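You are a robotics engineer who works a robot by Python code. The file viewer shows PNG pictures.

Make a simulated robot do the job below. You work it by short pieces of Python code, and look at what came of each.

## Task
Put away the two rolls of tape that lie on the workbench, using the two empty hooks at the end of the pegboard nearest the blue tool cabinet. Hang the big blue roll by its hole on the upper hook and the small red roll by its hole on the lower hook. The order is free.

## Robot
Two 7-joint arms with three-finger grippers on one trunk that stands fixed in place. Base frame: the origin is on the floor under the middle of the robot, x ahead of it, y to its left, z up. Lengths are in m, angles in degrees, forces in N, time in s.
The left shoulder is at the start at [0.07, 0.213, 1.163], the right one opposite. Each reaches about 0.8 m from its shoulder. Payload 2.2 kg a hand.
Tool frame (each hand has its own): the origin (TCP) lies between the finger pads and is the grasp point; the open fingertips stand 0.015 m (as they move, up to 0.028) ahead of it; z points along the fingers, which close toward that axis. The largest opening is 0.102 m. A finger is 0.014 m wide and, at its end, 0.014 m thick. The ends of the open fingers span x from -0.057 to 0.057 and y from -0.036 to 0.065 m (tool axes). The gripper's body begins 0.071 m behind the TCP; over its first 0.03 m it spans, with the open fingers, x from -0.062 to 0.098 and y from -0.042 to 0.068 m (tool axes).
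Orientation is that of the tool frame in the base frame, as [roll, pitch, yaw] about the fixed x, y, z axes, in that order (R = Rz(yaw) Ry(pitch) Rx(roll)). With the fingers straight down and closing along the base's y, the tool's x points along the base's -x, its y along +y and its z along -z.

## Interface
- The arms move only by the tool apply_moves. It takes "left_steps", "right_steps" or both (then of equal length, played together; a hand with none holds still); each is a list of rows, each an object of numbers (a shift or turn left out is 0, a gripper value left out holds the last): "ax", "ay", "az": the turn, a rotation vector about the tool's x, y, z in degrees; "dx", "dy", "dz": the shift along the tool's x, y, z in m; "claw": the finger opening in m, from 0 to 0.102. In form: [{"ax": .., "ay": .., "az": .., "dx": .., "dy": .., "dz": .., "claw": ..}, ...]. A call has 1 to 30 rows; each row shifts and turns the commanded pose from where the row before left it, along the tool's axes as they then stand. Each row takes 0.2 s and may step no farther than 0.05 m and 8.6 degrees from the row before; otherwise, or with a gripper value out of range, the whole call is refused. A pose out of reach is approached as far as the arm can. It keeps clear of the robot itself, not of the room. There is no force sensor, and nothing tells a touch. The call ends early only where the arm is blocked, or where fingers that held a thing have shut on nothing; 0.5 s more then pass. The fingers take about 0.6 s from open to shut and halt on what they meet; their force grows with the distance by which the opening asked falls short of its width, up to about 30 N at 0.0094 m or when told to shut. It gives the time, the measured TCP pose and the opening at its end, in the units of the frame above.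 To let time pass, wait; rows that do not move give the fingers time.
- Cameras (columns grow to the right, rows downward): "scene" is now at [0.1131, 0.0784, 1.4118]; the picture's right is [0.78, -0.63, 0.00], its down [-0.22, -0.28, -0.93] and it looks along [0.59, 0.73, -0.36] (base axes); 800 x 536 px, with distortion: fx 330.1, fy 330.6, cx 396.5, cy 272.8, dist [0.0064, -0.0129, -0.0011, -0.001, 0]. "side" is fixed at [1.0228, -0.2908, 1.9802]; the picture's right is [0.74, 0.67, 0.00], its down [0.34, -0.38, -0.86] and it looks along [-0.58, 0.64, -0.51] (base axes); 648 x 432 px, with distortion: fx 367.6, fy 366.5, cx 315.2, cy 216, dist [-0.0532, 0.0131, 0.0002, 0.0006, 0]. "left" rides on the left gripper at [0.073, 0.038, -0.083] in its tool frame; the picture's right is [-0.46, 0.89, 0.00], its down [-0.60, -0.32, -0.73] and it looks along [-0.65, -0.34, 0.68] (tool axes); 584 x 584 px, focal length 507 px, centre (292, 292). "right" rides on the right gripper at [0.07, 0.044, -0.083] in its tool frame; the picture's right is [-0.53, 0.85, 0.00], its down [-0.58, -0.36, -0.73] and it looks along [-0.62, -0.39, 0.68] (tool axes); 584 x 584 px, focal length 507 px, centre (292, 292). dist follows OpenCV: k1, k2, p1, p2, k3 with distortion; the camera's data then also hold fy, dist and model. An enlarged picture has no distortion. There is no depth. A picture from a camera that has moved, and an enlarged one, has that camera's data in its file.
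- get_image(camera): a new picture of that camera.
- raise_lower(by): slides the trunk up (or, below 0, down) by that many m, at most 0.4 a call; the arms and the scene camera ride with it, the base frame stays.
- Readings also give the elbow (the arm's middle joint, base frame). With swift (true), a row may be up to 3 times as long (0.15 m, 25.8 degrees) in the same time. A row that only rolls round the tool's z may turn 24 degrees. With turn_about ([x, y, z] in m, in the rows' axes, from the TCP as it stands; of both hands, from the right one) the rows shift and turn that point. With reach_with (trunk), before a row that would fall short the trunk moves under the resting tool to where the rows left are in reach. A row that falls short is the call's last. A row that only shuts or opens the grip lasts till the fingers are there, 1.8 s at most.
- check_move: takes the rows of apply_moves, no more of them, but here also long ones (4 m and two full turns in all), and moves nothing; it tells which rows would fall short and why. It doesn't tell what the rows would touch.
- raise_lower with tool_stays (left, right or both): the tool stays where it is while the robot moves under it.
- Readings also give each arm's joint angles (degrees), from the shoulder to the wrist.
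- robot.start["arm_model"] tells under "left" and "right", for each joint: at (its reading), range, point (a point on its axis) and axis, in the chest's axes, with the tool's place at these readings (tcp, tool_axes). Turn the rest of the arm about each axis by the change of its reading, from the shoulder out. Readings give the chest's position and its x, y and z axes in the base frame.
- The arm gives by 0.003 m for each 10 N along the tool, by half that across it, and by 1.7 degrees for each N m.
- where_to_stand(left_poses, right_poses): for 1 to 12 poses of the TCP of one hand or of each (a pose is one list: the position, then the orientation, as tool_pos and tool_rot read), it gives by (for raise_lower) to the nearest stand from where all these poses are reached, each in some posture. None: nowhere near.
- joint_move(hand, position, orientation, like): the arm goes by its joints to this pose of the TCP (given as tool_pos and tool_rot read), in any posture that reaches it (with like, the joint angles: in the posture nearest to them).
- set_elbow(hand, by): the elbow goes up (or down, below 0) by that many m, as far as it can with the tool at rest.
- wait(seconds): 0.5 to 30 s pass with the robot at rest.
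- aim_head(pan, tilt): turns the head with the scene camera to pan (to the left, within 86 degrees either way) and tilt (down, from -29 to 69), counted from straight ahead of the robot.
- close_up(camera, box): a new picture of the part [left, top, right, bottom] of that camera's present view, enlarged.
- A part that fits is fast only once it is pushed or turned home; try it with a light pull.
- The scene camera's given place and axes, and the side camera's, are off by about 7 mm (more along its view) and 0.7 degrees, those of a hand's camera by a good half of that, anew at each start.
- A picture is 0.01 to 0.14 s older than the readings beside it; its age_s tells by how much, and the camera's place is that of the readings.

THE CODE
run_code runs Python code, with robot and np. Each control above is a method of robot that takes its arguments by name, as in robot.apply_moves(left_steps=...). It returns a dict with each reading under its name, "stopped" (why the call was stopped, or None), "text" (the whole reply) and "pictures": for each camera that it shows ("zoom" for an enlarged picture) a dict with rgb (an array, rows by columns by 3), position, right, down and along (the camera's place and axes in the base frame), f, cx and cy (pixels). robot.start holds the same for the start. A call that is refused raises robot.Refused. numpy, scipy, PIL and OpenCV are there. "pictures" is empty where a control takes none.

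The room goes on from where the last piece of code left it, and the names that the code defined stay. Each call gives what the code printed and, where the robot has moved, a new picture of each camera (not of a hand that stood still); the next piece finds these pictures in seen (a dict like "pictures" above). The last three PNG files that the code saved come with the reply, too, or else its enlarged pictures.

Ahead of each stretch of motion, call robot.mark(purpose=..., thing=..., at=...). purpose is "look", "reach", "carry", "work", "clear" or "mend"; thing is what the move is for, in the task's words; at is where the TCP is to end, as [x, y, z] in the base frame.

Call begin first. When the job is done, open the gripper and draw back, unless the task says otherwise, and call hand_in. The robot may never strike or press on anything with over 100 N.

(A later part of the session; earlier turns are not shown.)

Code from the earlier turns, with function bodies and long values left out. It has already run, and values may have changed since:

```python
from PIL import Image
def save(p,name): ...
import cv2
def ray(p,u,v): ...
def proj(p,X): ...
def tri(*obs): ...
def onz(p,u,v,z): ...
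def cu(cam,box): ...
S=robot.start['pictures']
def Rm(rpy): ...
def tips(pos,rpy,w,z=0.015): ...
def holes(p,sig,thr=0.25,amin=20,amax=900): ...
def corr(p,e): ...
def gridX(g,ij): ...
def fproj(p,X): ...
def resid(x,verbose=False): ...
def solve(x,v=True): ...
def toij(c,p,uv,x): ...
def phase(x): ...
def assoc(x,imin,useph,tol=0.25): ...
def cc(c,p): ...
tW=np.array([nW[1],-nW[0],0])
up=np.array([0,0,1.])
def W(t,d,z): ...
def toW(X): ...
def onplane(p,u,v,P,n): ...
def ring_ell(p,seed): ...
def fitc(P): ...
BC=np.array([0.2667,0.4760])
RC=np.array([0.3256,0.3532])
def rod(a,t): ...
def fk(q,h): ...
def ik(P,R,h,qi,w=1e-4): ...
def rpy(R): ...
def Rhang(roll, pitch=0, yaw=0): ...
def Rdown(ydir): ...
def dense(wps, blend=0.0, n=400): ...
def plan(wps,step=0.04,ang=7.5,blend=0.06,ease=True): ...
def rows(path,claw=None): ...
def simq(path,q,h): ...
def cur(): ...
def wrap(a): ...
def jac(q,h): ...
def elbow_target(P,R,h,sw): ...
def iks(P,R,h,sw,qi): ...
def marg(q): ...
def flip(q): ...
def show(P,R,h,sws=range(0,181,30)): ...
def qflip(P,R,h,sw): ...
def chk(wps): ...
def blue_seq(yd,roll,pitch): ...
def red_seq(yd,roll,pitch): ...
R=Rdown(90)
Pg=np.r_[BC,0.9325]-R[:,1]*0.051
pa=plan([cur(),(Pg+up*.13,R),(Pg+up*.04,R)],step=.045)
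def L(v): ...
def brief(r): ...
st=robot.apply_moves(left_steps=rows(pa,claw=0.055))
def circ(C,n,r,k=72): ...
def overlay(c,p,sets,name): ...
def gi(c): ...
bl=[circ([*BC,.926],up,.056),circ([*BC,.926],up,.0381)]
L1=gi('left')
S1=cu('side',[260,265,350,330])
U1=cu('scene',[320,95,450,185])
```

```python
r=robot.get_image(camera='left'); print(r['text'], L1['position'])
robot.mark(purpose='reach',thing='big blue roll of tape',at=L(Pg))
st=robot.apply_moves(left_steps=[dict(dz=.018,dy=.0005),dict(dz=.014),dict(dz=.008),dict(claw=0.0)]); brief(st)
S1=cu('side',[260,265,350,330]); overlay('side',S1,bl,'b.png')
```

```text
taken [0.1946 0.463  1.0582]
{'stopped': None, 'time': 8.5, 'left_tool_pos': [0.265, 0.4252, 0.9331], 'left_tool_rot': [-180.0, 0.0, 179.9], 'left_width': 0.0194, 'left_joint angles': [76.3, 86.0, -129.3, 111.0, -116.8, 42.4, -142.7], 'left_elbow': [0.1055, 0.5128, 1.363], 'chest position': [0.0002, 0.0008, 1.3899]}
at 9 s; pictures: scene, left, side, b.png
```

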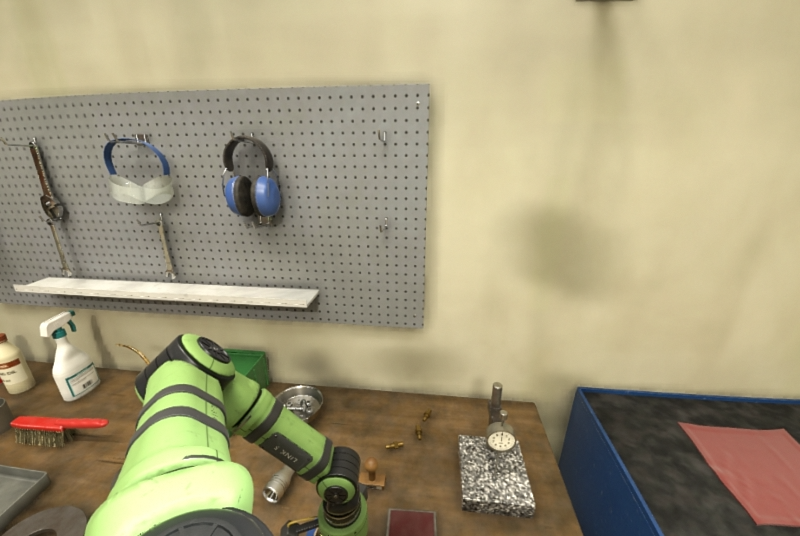

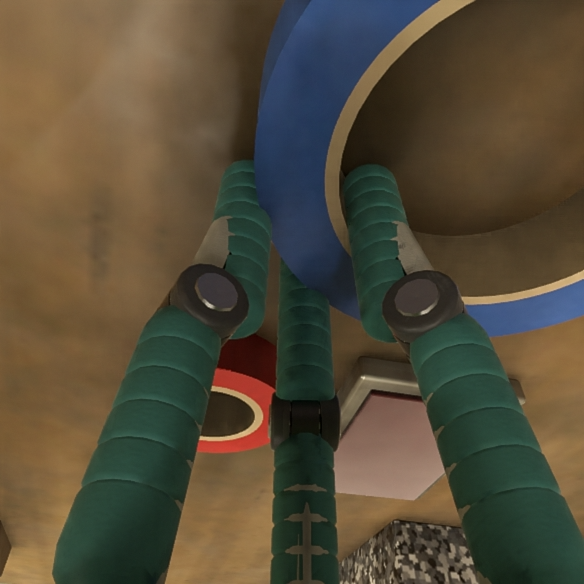

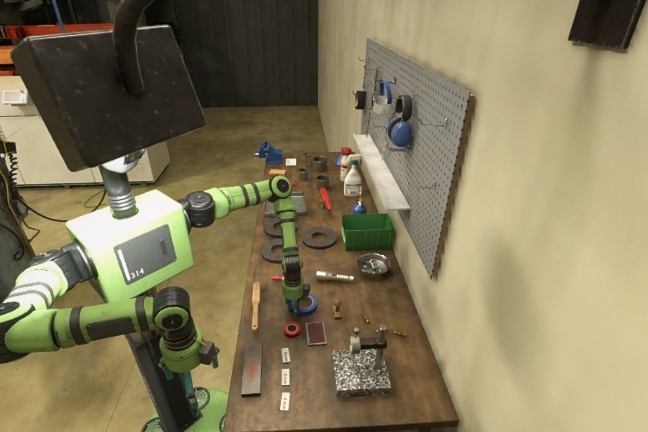

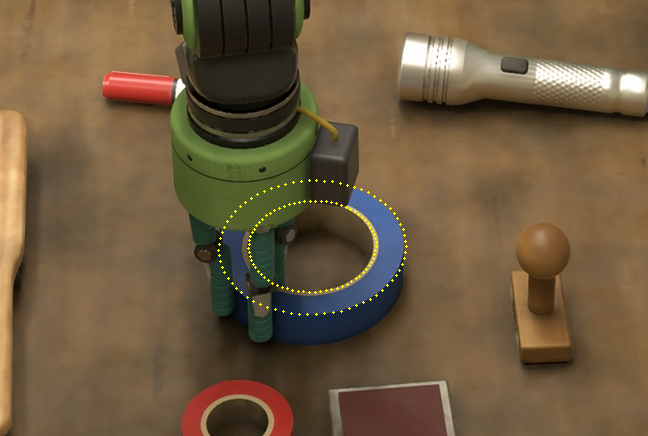

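```python
CMD=(Pg+np.array([0,.0005,0]),Rdown(90))
def chk2(wps): return robot.check_move(left_steps=rows([CMD]+wps))['text']
for roll,pitch in [(-45,-3),(-55,-3),(-65,-3),(-55,-6)]:
    Rh=Rhang(roll,pitch); o=Rh@np.array([0,.05,.0195])
    pb=plan([CMD,(CMD[0]+up*.07,CMD[1]),(W(0,.125,1.657)-o,Rh)],step=.047,ang=8)
    rest=[(W(0,.04,1.652)-o,Rh),(W(0,.04,1.617)-o,Rh),(W(0,.13,1.617)-o,Rh)]
    print(roll,pitch,len(pb),chk2(pb[1:]+rest+red_seq(100,-60,-12)))
    qs,e=simq(pb+rest,np.array(st['left_joint angles']),1.39); print(qs[::3].round(),e)
```

```text
-45 -3 19 every row is in reach
[[  76.   85. -129.  110. -116.   42. -143.]
 [  83.  101. -113.  125. -114.   63. -150.]
 [  91.  106.  -97.  131. -116.   78. -151.]
 [  95.  103.  -82.  129. -119.   87. -156.]
 [ 101.   94.  -73.  119. -129.   90. -165.]
 [ 151.   83. -118.  104. -138.   81. -171.]
 [ 154.   72. -123.   85. -143.   64. -170.]
 [ 156.   77. -128.   93. -148.   65. -165.]] 1.572772776168399e-06
-55 -3 19 every row is in reach
[[  76.   85. -129.  110. -116.   42. -143.]
 [  83.  101. -113.  125. -113.   63. -149.]
 [  91.  107.  -97.  131. -115.   77. -150.]
 [  95.  103.  -81.  128. -118.   85. -153.]
 [ 101.   94.  -72.  119. -127.   89. -159.]
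 [ 105.   83.  -66.  103. -141.   84. -168.]
 [ 120.   72.  -78.   84. -151.   70. -171.]
 [ 132.   77.  -99.   92. -151.   68. -161.]] 2.8313273882404204e-07
-65 -3 19 every row is in reach
[[  76.   85. -129.  110. -116.   42. -143.]
 [  83.  102. -113.  125. -113.   62. -149.]
 [  90.  108.  -96.  131. -114.   75. -149.]
 [  95.  104.  -80.  128. -117.   83. -150.]
 [ 100.   95.  -71.  118. -126.   88. -154.]
 [ 104.   82.  -64.  102. -141.   84. -160.]
 [ 111.   69.  -64.   82. -154.   72. -165.]
 [ 110.   75.  -71.   90. -154.   71. -157.]] 1.2227783001738733e-07
-55 -6 19 every row is in reach
[[  76.   85. -129.  110. -116.   42. -143.]
 [  83.  101. -113.  125. -113.   63. -150.]
 [  90.  107.  -96.  131. -114.   77. -150.]
 [  95.  103.  -80.  128. -117.   86. -153.]
 [ 101.   93.  -71.  117. -125.   91. -160.]
 [ 106.   81.  -66.  101. -139.   87. -169.]
 [ 129.   71.  -88.   82. -146.   71. -171.]
 [ 145.   75. -113.   90. -145.   68. -161.]] 4.006452653734141e-07
at 9 s; pictures: scene, side
```

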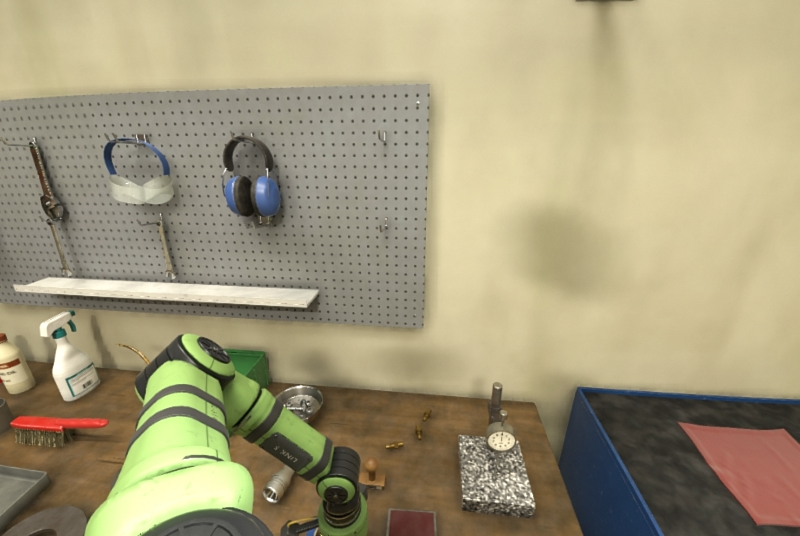

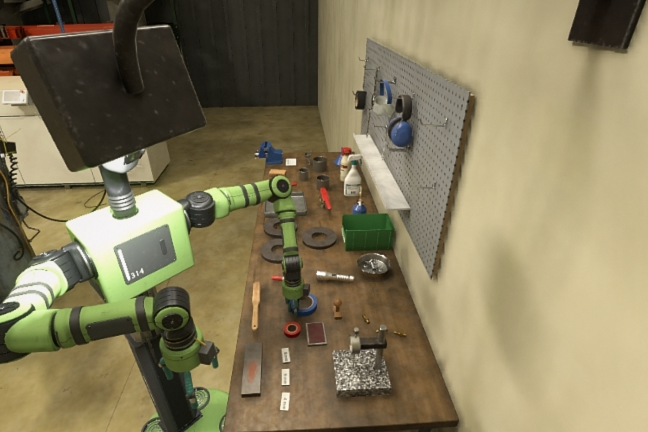

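```python
Rh=Rhang(-60,-3); oB=np.array([0,.05,.0195]); o=Rh@oB
pb=plan([CMD,(CMD[0]+up*.07,CMD[1]),(W(0,.122,1.655)-o,Rh)],step=.047,ang=8)
rest=[(W(0,.04,1.652)-o,Rh),(W(0,.04,1.617)-o,Rh),(W(0,.13,1.617)-o,Rh)]
t=chk2(pb[1:]+rest+red_seq(100,-60,-12)); print(t)
L2=gi('left')
if t.startswith('every'):
    robot.mark(purpose='carry',thing='big blue roll of tape',at=L(rest[1][0]))
    st=robot.apply_moves(left_steps=rows(pb)); brief(st); CMD=pb[-1]
    def held(o_,hw,ro,ri):
        P,R=cur(); return [circ(P+R@(o_+[0,0,s_*hw]),R[:,2],r_) for s_ in (-1,1) for r_ in (ro,ri)]
    def seg(*ps): return np.concatenate([np.linspace(a,b,12) for a,b in zip(ps[:-1],ps[1:])])
    HU=seg(W(0,.0828,1.672),W(0,.0736,1.6538),W(0,.0053,1.6497),W(0,.004,1.6683)); HL=seg(W(0,.0925,1.4695),W(0,.0835,1.4515),W(0,.0051,1.4473),W(0,.004,1.466))
    L3=gi('left'); overlay('left',L3,held(oB,.0123,.056,.0381)+[HU],'a.png')
    S1=cu('side',[375,90,470,160]); overlay('side',S1,held(oB,.0123,.056,.0381)+[HU],'b.png')
    U3=cu('scene',[320,95,450,185]); overlay('scene',U3,held(oB,.0123,.056,.0381)[:2]+[HU],'c.png')
```

```text
every row is in reach
{'stopped': None, 'time': 12.7, 'left_tool_pos': [0.5343, 0.6148, 1.6338], 'left_tool_rot': [95.8, 59.8, 140.2], 'left_width': 0.0194, 'left_joint angles': [114.3, 70.1, -69.8, 82.0, -152.7, 71.0, -168.6], 'left_elbow': [0.1839, 0.4857, 1.4504], 'chest position': [0.0, 0.0011, 1.39]}
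at 13 s; pictures: scene, left, side, a.png, b.png, c.png
```

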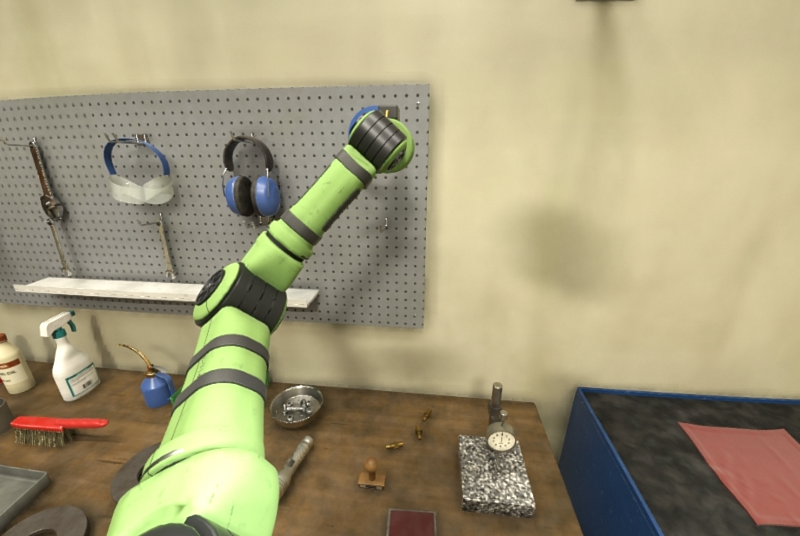

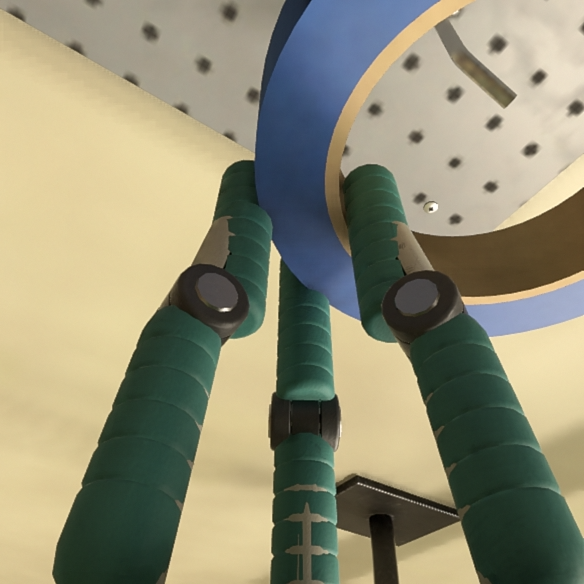

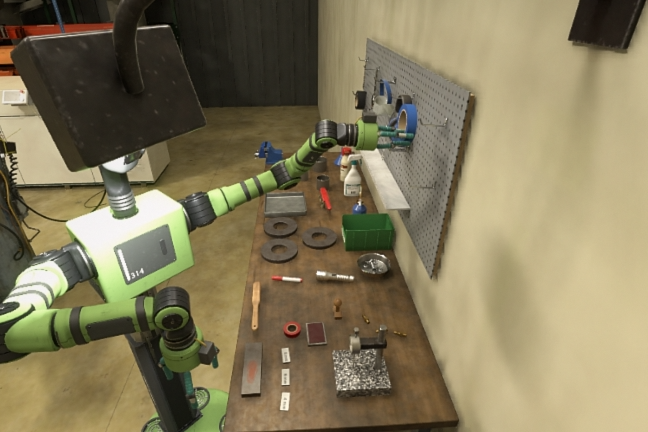

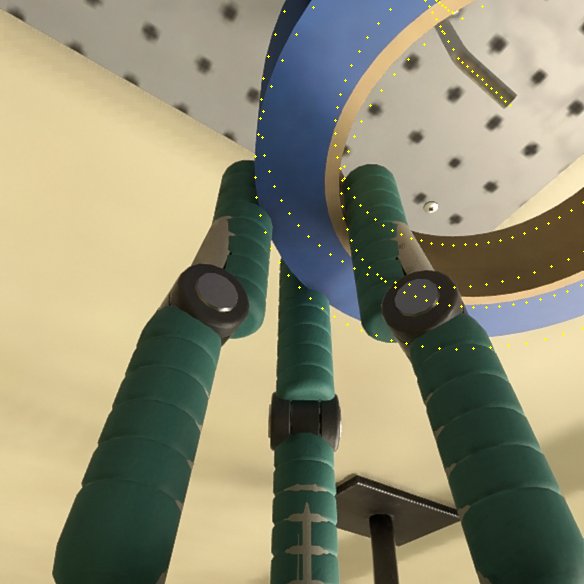

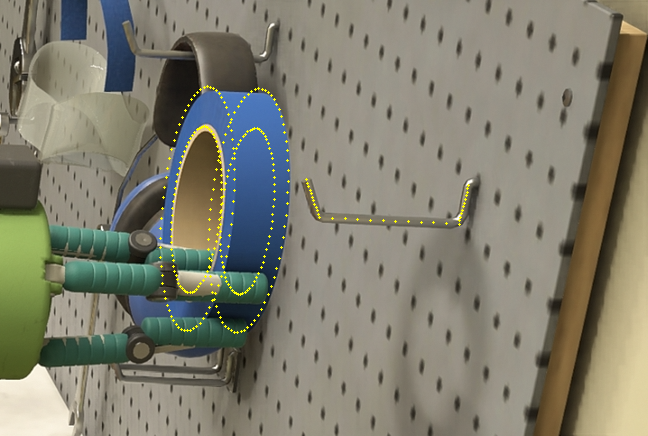

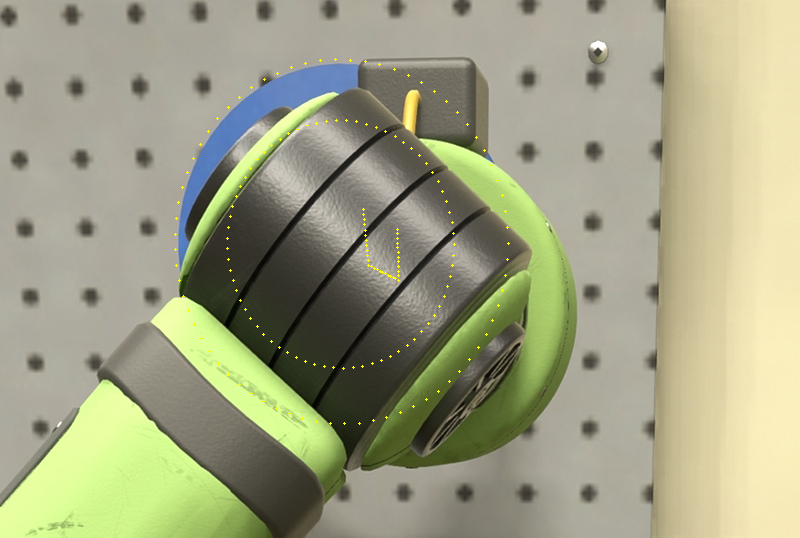

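```python
pc=plan([CMD,(W(0,.038,1.652)-o,Rh),(W(0,.038,1.618)-o,Rh)],step=.018,blend=.022)
robot.mark(purpose='carry',thing='big blue roll of tape',at=L(pc[-1][0]))
st=robot.apply_moves(left_steps=rows(pc)); brief(st); CMD=pc[-1]; print(toW(CMD[0]),toW(cur()[0]))
L3=gi('left'); overlay('left',L3,[HU],'a.png')
S1=cu('side',[385,95,480,165])
save(S1,'b.png')
```

```text
{'stopped': None, 'time': 14.9, 'left_tool_pos': [0.5923, 0.6751, 1.5961], 'left_tool_rot': [95.8, 59.7, 140.2], 'left_width': 0.0194, 'left_joint angles': [123.9, 64.5, -96.0, 60.2, -147.3, 49.7, -162.3], 'left_elbow': [0.203, 0.4739, 1.4737], 'chest position': [0.0, -0.0002, 1.3897]}
[0.0433 0.0588 1.5941] [0.0424 0.0588 1.5961]
at 15 s; pictures: scene, left, side, a.png, b.png
```

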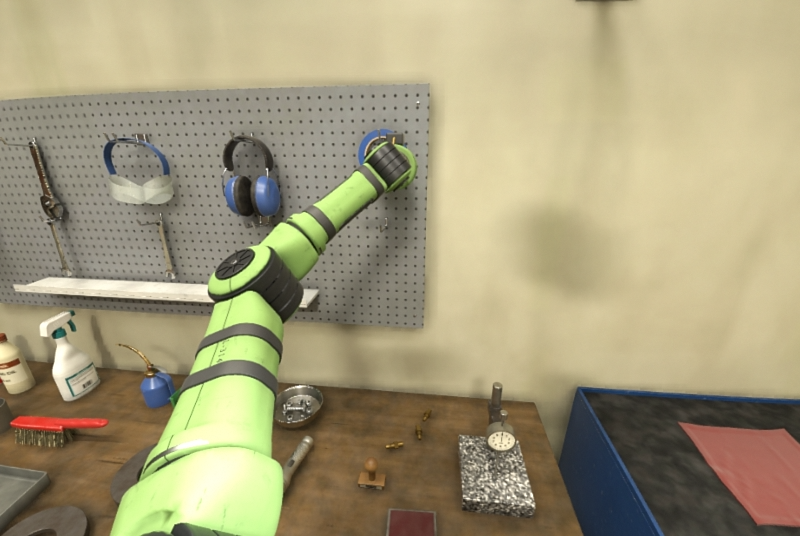

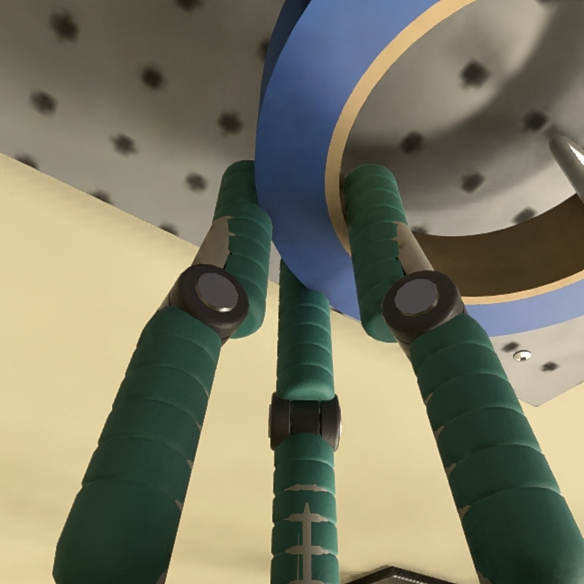

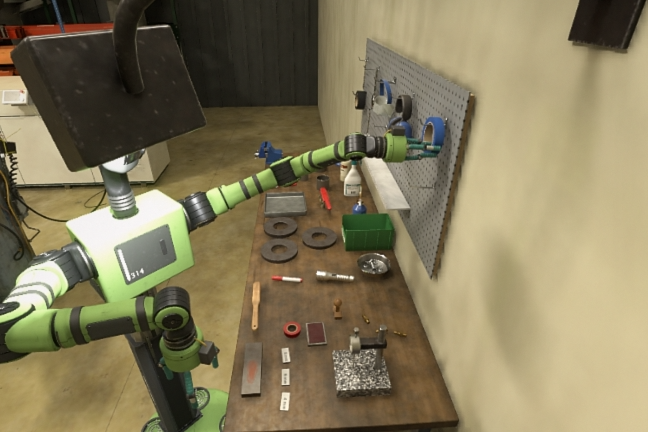

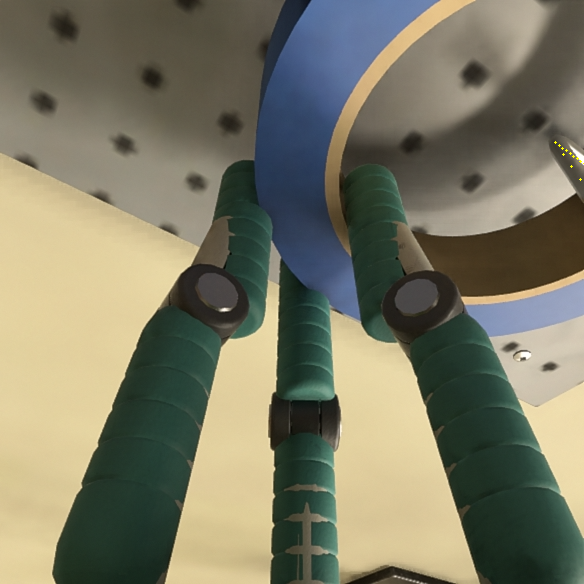

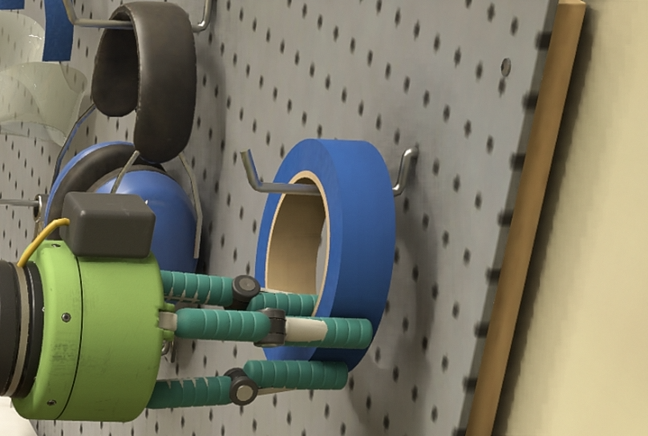

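```python
P1=(CMD[0]-up*.002,Rh)
pd_=plan([P1,(P1[0]-Rh[:,2]*.085,Rh)],step=.025)
robot.mark(purpose='clear',thing='big blue roll of tape',at=L(pd_[-1][0]))
st=robot.apply_moves(left_steps=rows([CMD,P1])+[dict(claw=.05)]+rows(pd_)); brief(st); CMD=pd_[-1]; print(toW(CMD[0]),toW(cur()[0]))
save(cu('side',[385,95,480,165]),'b.png')
rd=[circ([*RC,.920],up,.031),circ([*RC,.920],up,.0174)]
overlay('left',L1,rd,'a.png')
for c_ in ring_ell(L1,(219,326,140,120)): print(fitc(np.array([onz(cc('left',L1),u,v,.920) for u,v in c_])))
```

```text
{'stopped': None, 'time': 17.0, 'left_tool_pos': [0.5346, 0.6143, 1.5981], 'left_tool_rot': [95.7, 59.8, 140.0], 'left_width': 0.0476, 'left_joint angles': [128.0, 74.9, -93.6, 87.9, -150.7, 67.6, -158.1], 'left_elbow': [0.1549, 0.4932, 1.4525], 'chest position': [-0.0005, -0.0005, 1.3897]}
[0.0433 0.1437 1.5965] [0.0447 0.1426 1.5981]
[0.3255 0.3547 0.0198 0.0002]
[0.3254 0.3547 0.0173 0.0002]
at 17 s; pictures: scene, left, side, b.png, a.png
```

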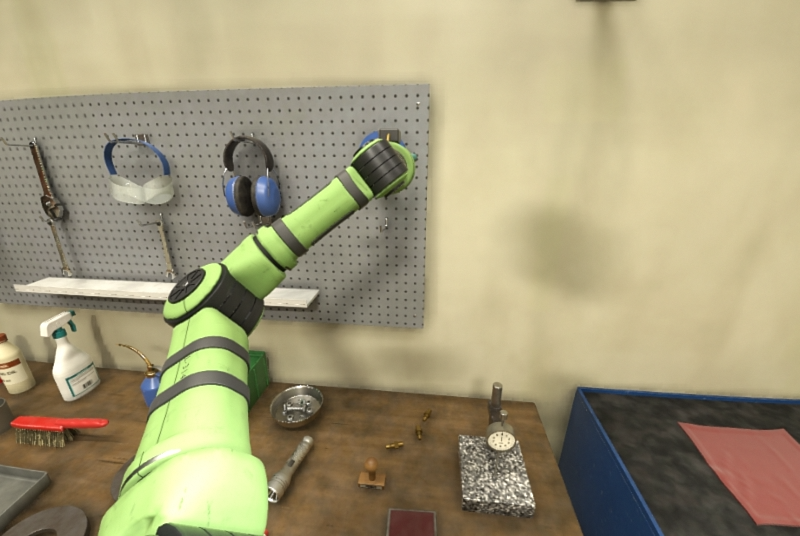

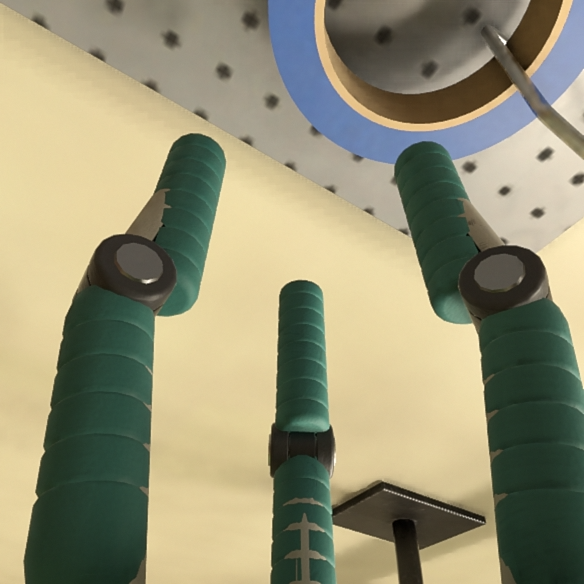

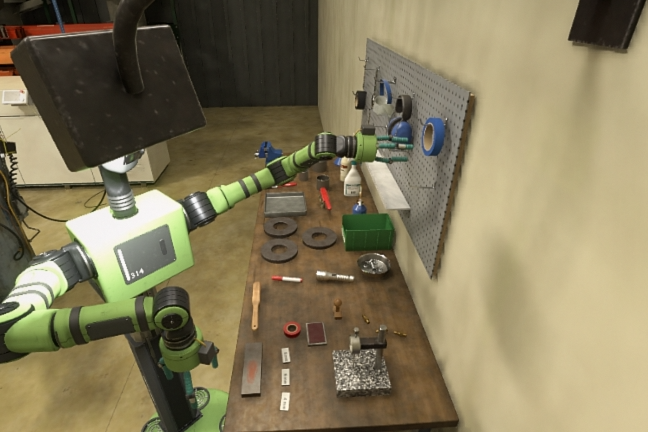

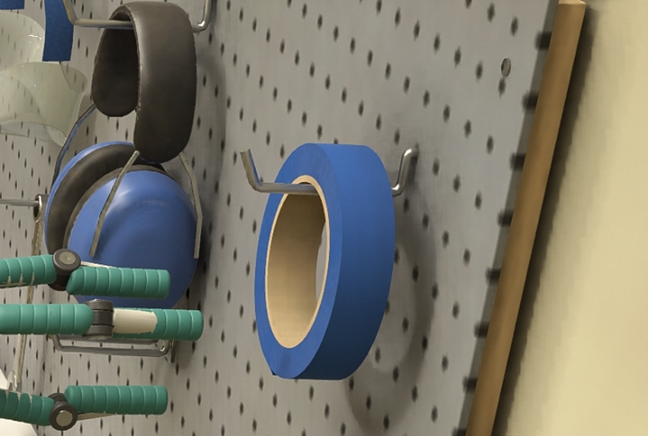

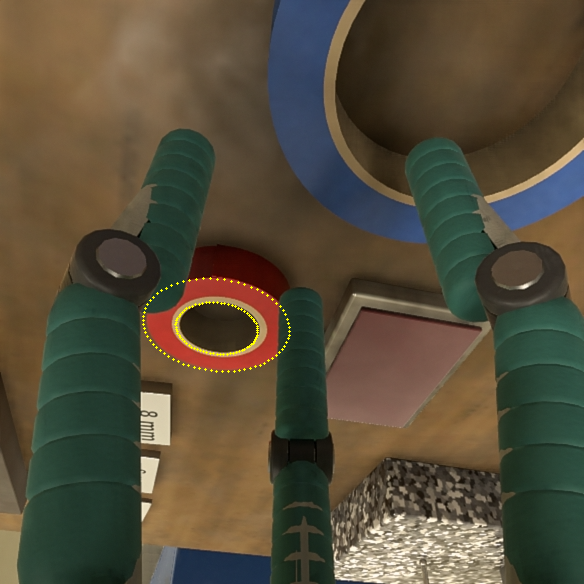

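```python
RC=np.array([0.3255,0.354]); Rr=Rdown(102); Pr=np.r_[RC,0.930]
pe=plan([CMD,(Pr+up*.12,Rr),(Pr+up*.04,Rr)],step=.047,ang=8)
pe2=[(Pr+up*.021,Rr),(Pr+up*.007,Rr),(Pr,Rr)]
print(len(pe))
for roll,pitch in [(-60,-8),(-60,-12),(-60,-16),(-60,-20)]:
    print(roll,pitch,chk2(pe[1:]+pe2+red_seq(102,roll,pitch)[2:]))
qs,e=simq(pe+pe2,np.array(st['left_joint angles']),1.39); print(qs[::2].round(),e)
print(np.array([toW(p+r[:,2]*.028) for p,r in pe[:8]]))
```

```text
18
-60 -8 every row is in reach
-60 -12 every row is in reach
-60 -16 every row is in reach
-60 -20 every row is in reach
[[ 128.   76.  -94.   89. -151.   67. -158.]
 [ 128.   80.  -95.  100. -145.   77. -156.]
 [ 127.   85.  -97.  111. -136.   88. -151.]
 [ 124.   89.  -99.  120. -128.   93. -145.]
 [ 120.   92. -103.  127. -121.   95. -138.]
 [ 115.   93. -108.  130. -115.   91. -131.]
 [ 104.   92. -110.  131. -111.   84. -127.]
 [  94.   87. -115.  128. -108.   73. -124.]
 [  81.   79. -120.  119. -113.   58. -121.]
 [  75.   74. -121.  113. -116.   51. -119.]
 [  72.   71. -122.  110. -117.   48. -117.]] 5.358956960118899e-08
[[0.0433 0.1157 1.595 ]
 [0.0447 0.1274 1.5744]
 [0.0474 0.151  1.5332]
 [0.0502 0.175  1.4921]
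 [0.0529 0.1992 1.451 ]
 [0.0556 0.2238 1.4101]
 [0.0583 0.2486 1.3694]
 [0.061  0.2736 1.3288]]
at 17 s; pictures: scene, side
```

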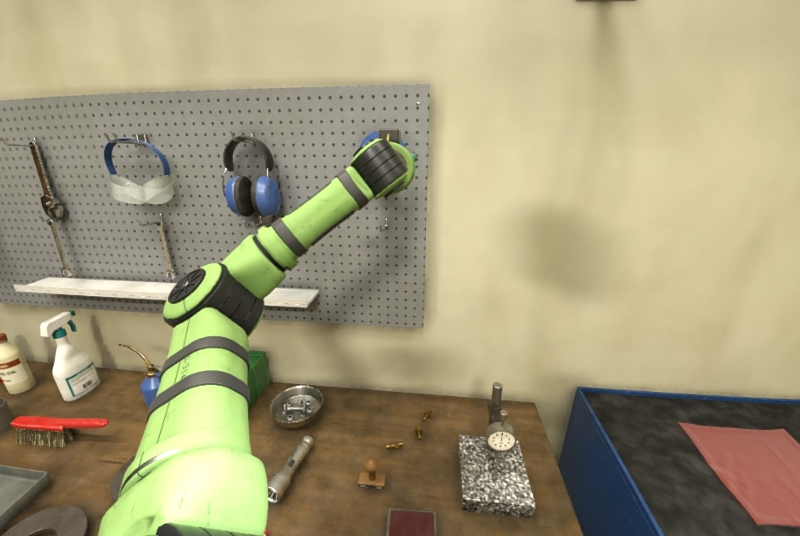

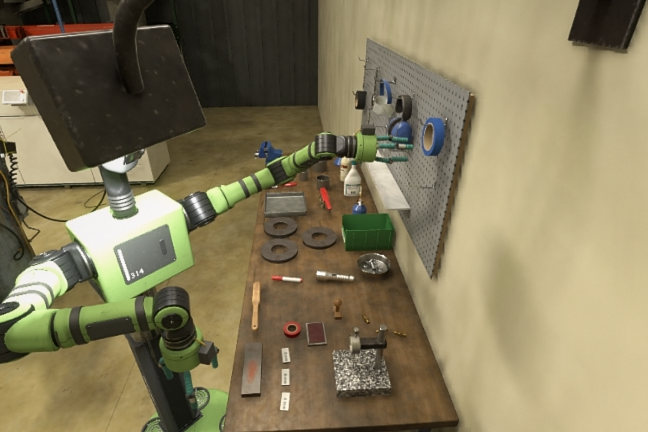

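```python
robot.mark(purpose='reach',thing='small red roll of tape',at=L(Pr))
st=robot.apply_moves(left_steps=rows(pe+pe2,claw=.088)); brief(st); CMD=pe2[-1]; print(CMD[0],cur()[0])
L4=gi('left'); rd=[circ([*RC,.920],up,.031),circ([*RC,.920],up,.0174)]; overlay('left',L4,rd,'a.png')
save(cu('side',[255,295,335,355]),'b.png')
for c_ in ring_ell(L4,(*L(fproj(cc('left',L4),np.r_[RC,.92])[0]),140,120)): print(fitc(np.array([onz(cc('left',L4),u,v,.920) for u,v in c_])))
```

```text
{'stopped': None, 'time': 21.5, 'left_tool_pos': [0.3246, 0.3542, 0.9324], 'left_tool_rot': [179.7, 0.0, -167.6], 'left_width': 0.0857, 'left_joint angles': [74.6, 71.1, -123.9, 110.2, -117.3, 48.1, -116.3], 'left_elbow': [0.1801, 0.491, 1.3425], 'chest position': [-0.0002, -0.0002, 1.3901]}
[0.3255 0.354  0.93  ] [0.3246 0.3542 0.9324]
at 21 s; pictures: scene, left, side, a.png, b.png
```

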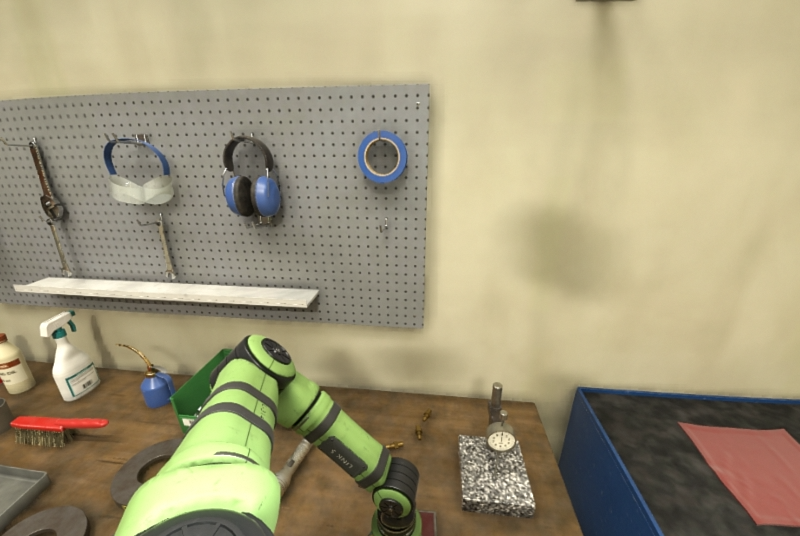

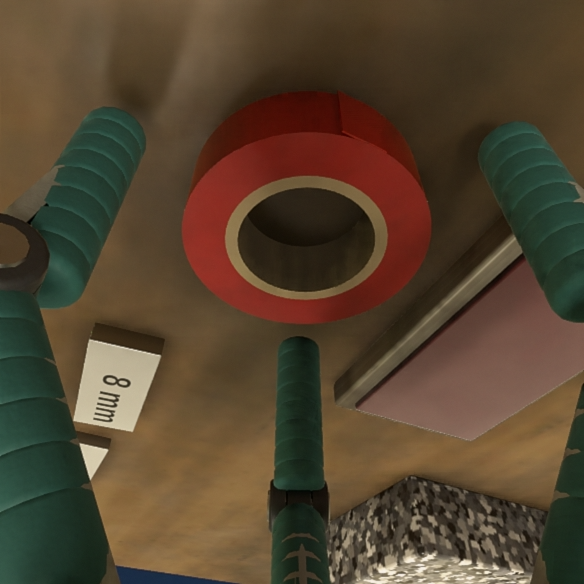

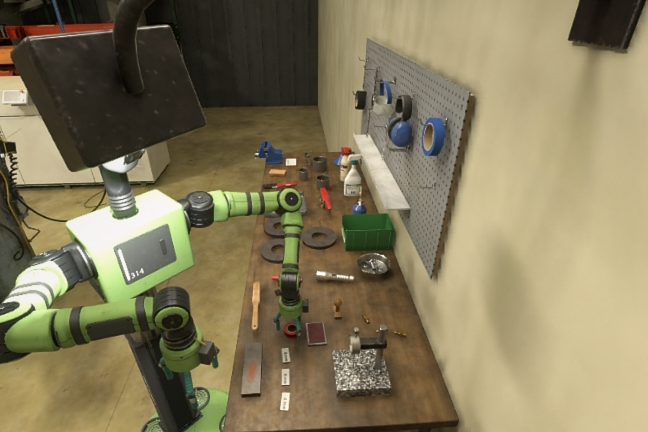

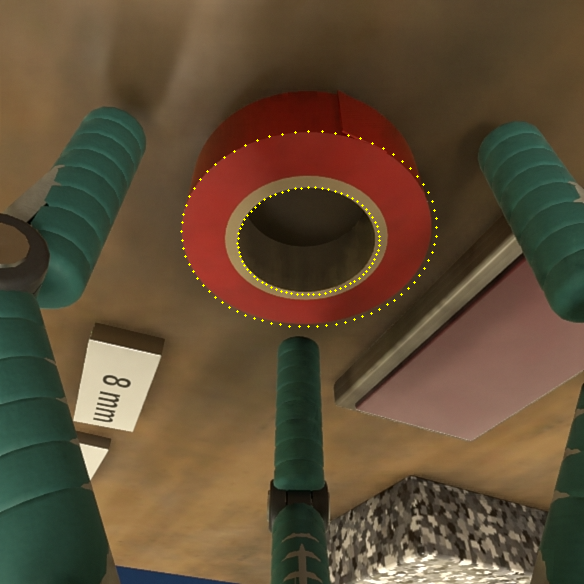

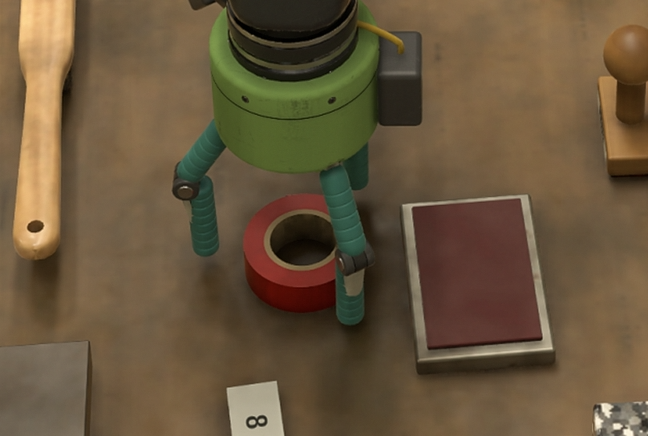

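```python
st=robot.apply_moves(left_steps=[dict(dz=.002,claw=.07),dict(claw=.048)]); brief(st); CMD=(CMD[0]+CMD[1][:,2]*.002,CMD[1])
zc=cur()[0][2]-0.9107; oR=np.array([0,0,zc]); print('offset',oR)
L5=gi('left')
Rh=Rhang(-60,-10); o=Rh@oR
pf=plan([CMD,(CMD[0]+up*.07,CMD[1]),(W(0,.125,1.461)-o,Rh)],step=.047,ang=8)
rest=[(W(0,.07,1.457)-o,Rh),(W(0,.05,1.44)-o,Rh),(W(0,.05,1.434)-o,Rh),(W(0,.05,1.434)-o-Rh[:,2]*.12,Rh)]
t=chk2(pf[1:]+rest); print(t)
if t.startswith('every') and 0.054<st['left_width']<0.064:
    robot.mark(purpose='carry',thing='small red roll of tape',at=L(rest[2][0]))
    st=robot.apply_moves(left_steps=rows(pf)); brief(st); CMD=pf[-1]; print(toW(CMD[0]+o),toW(cur()[0]+cur()[1]@oR))
    L6=gi('left'); overlay('left',L6,held(oR,.0093,.0307,.0173)+[HL],'a.png')
    S2=cu('side',[380,160,452,215]); overlay('side',S2,held(oR,.0093,.0307,.0173)+[HL],'b.png')
```

```text
{'stopped': None, 'time': 22.1, 'left_tool_pos': [0.3244, 0.3537, 0.9312], 'left_tool_rot': [179.9, 0.0, -168.1], 'left_width': 0.0563, 'left_joint angles': [74.4, 70.9, -124.0, 109.9, -117.3, 47.8, -116.8], 'left_elbow': [0.1801, 0.491, 1.3425], 'chest position': [-0.0005, -0.0005, 1.3901]}
offset [0.     0.     0.0205]
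every row is in reach
{'stopped': None, 'time': 25.7, 'left_tool_pos': [0.5037, 0.6433, 1.4648], 'left_tool_rot': [109.4, 58.4, 151.6], 'left_width': 0.0563, 'left_joint angles': [106.4, 90.3, -84.7, 100.1, -151.8, 62.8, -150.7], 'left_elbow': [0.0957, 0.5159, 1.4008], 'chest position': [-0.0004, -0.0003, 1.3898]}
[-0.     0.125  1.461] [0.0024 0.1238 1.4612]
at 26 s; pictures: scene, left, side, a.png, b.png
```

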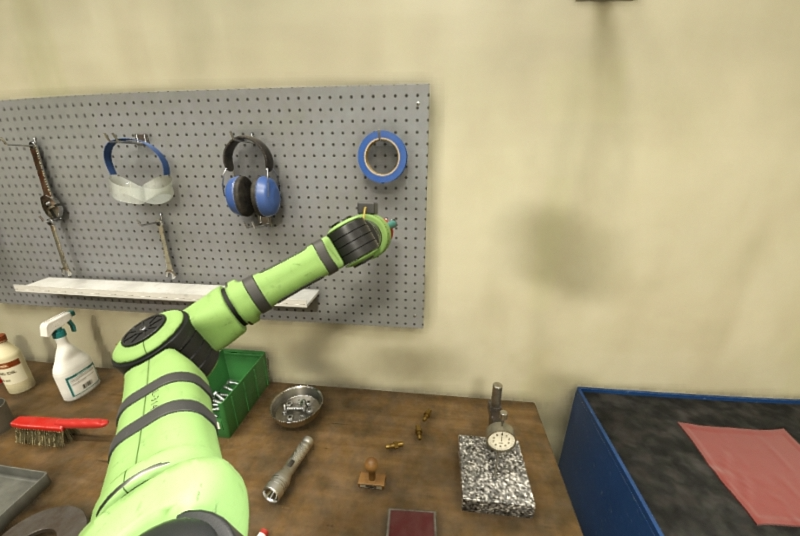

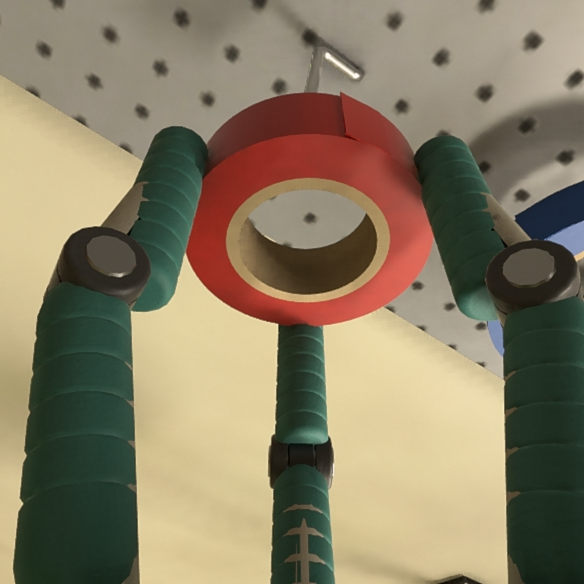

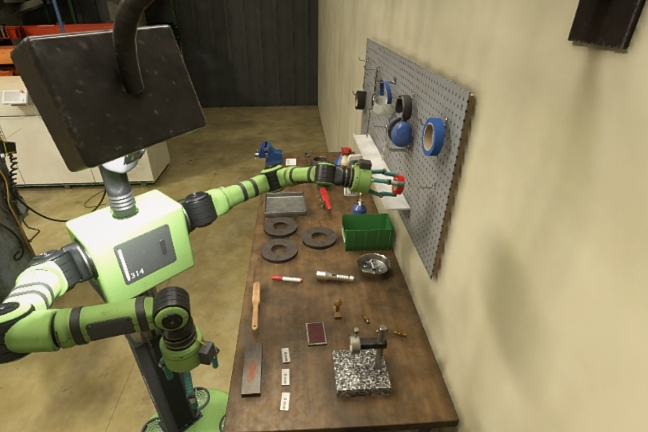

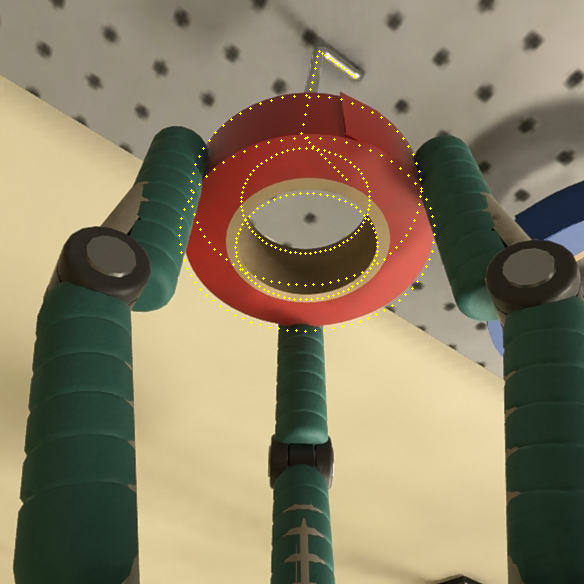

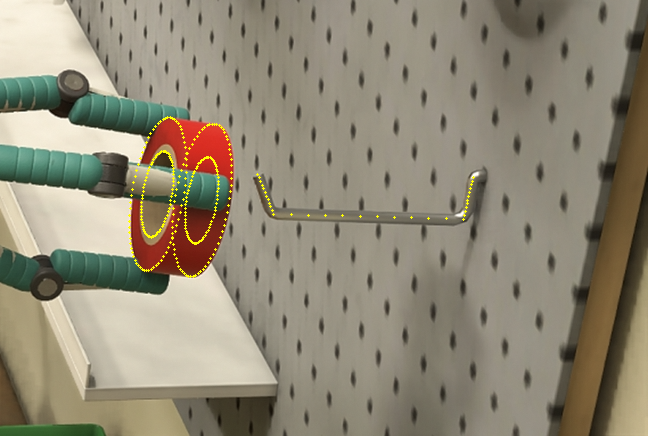

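```python
Rf=Rhang(-60,-6); of=Rf@oR; dt=-.0015
pg=plan([CMD,(W(dt,.10,1.4615)-o,Rh),(W(dt,.07,1.4555)-o,Rh),(W(dt,.044,1.445)-of,Rf),(W(dt,.043,1.4345)-of,Rf)],step=.011,blend=.008)
def clear_(P,R):
    X=(HL-(P-dt*tW+R@oR))@R; rr=np.hypot(X[:,0],X[:,1]); return np.hypot(np.maximum(np.abs(X[:,2])-.0095,0),np.maximum(np.maximum(.0173-rr,rr-.031),0)).min()-.0024
print([round(clear_(*p)*1000,1) for p in pg])
back=plan([pg[-1],(pg[-1][0]-Rf[:,2]*.08,Rf),(pg[-1][0]-Rf[:,2]*.16-up*.01,Rhang(-60,-14))],step=.03)
t=chk2(pg[1:]+back[1:]); print(t)
if t.startswith('every'):
    robot.mark(purpose='carry',thing='small red roll of tape',at=L(pg[-1][0]))
    st=robot.apply_moves(left_steps=rows(pg)); brief(st); CMD=pg[-1]; print(toW(CMD[0]+of),toW(cur()[0]+cur()[1]@oR))
    save(cu('side',[385,160,457,215]),'b.png')
```

```text
[np.float64(18.9), np.float64(14.1), np.float64(6.2), np.float64(5.4), np.float64(5.5), np.float64(7.3), np.float64(10.1), np.float64(13.0), np.float64(11.9), np.float64(4.7), np.float64(-0.3)]
every row is in reach
{'stopped': None, 'time': 28.3, 'left_tool_pos': [0.5577, 0.7008, 1.4382], 'left_tool_rot': [101.7, 59.3, 145.1], 'left_width': 0.0563, 'left_joint angles': [102.4, 82.3, -91.0, 79.2, -160.0, 45.1, -142.7], 'left_elbow': [0.1367, 0.5063, 1.4057], 'chest position': [0.0003, 0.0004, 1.3915]}
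[-0.0015  0.043   1.4345] [-0.0003  0.0448  1.4361]
at 28 s; pictures: scene, left, side, b.png
```

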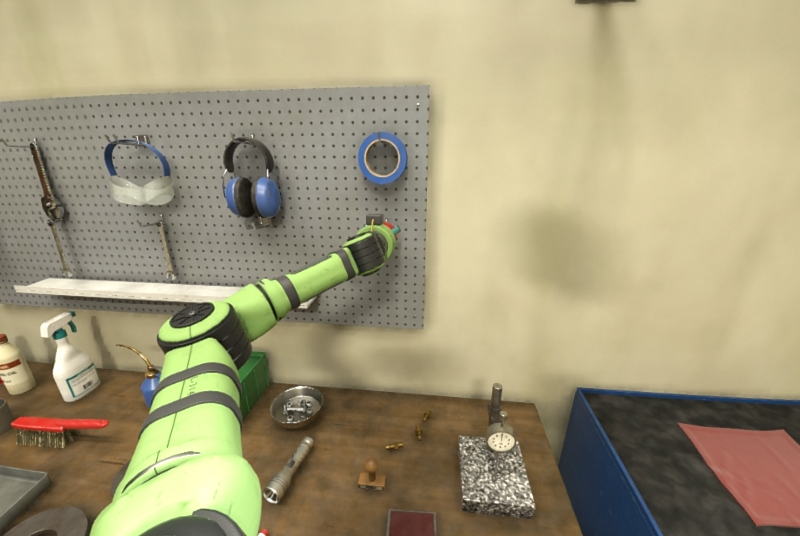

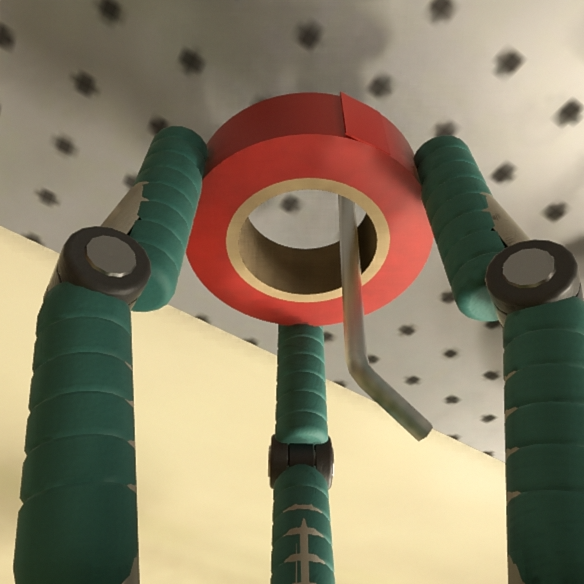

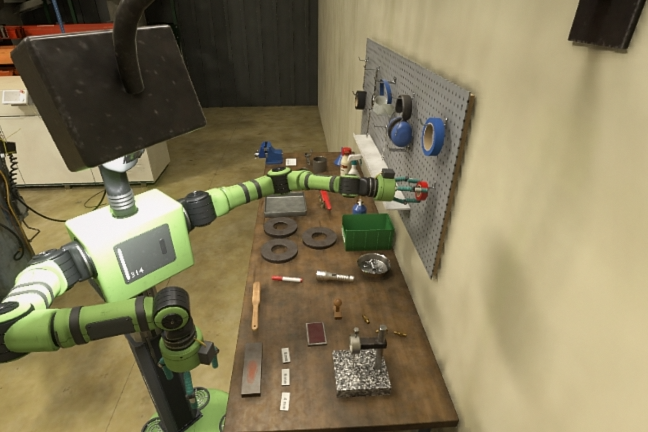

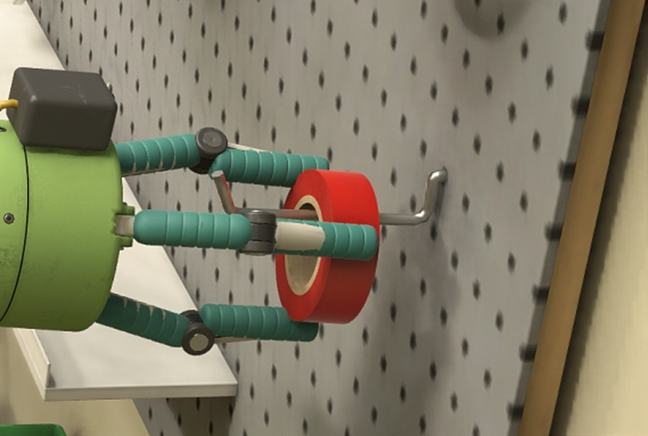

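```python
P1=(CMD[0]-up*.0015,Rf)
back=plan([P1,(P1[0]-Rf[:,2]*.08,Rf),(P1[0]-Rf[:,2]*.17-up*.02,Rhang(-60,-16))],step=.03)
rw=rows([CMD,P1])+[dict(claw=.095)]+rows(back)
t=robot.check_move(left_steps=rw)['text']; print(t)
if t.startswith('every'):
    robot.mark(purpose='clear',thing='small red roll of tape',at=L(back[-1][0]))
    st=robot.apply_moves(left_steps=rw); brief(st); CMD=back[-1]; print(toW(cur()[0]))
    save(cu('side',[380,105,480,215]),'b.png'); save(cu('scene',[310,120,460,270]),'c.png')
    F=gi('side'); d=np.abs(cv2.GaussianBlur(np.asarray(F['rgb']).astype(np.float32),(0,0),1)-cv2.GaussianBlur(np.asarray(S['side']['rgb']).astype(np.float32),(0,0),1)).max(2)
    Image.fromarray(np.clip(d*4,0,255).astype(np.uint8)).save('d.png')
```

```text
every row is in reach
{'stopped': None, 'time': 31.1, 'left_tool_pos': [0.4386, 0.5832, 1.4341], 'left_tool_rot': [119.9, 56.2, 160.4], 'left_width': 0.0923, 'left_joint angles': [111.0, 99.7, -86.4, 121.6, -146.2, 77.5, -148.3], 'left_elbow': [0.0478, 0.5134, 1.3819], 'chest position': [0.0004, 0.0009, 1.3896]}
[-0.001   0.2326  1.4341]
at 31 s; pictures: scene, left, side, b.png, c.png, d.png
```

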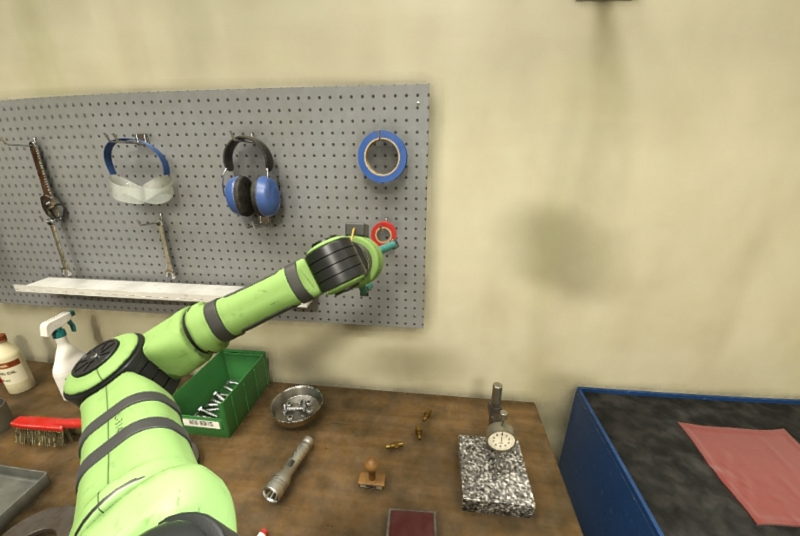

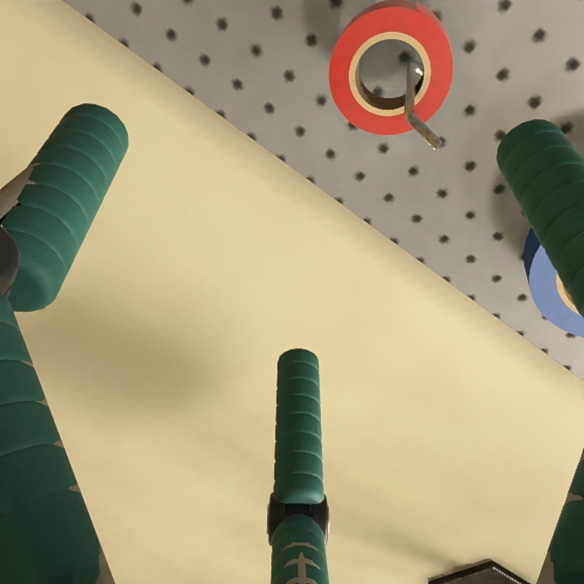

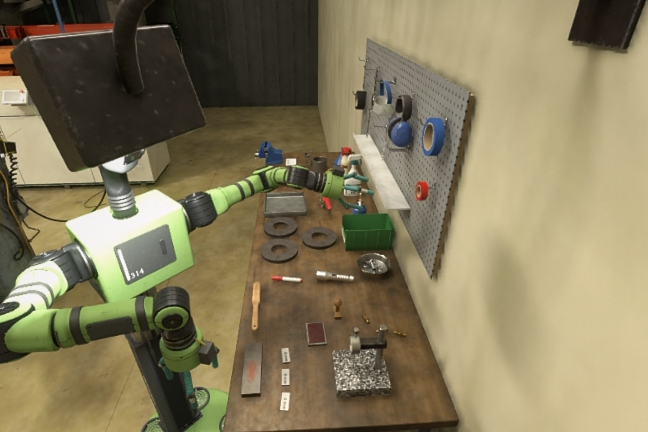

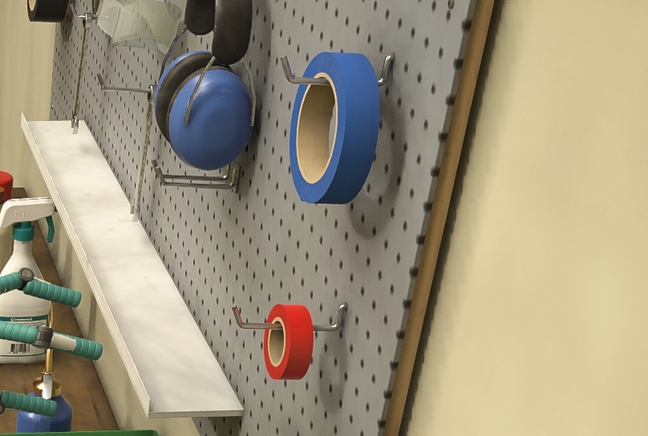

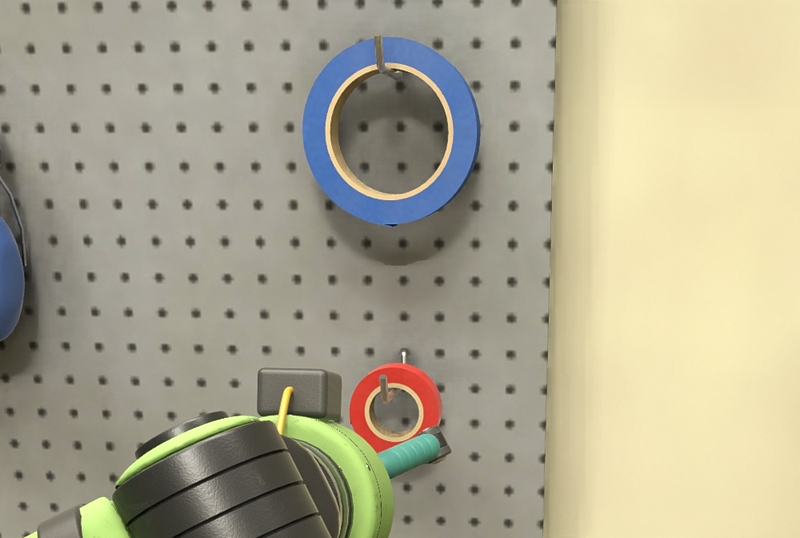

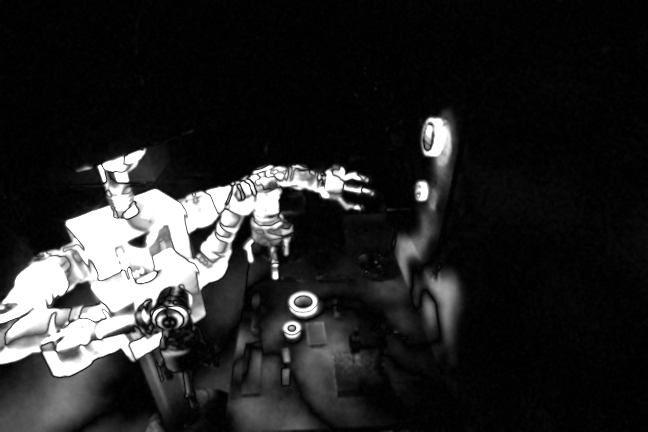

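Request:
hand_in()

```text
Handed in.
```

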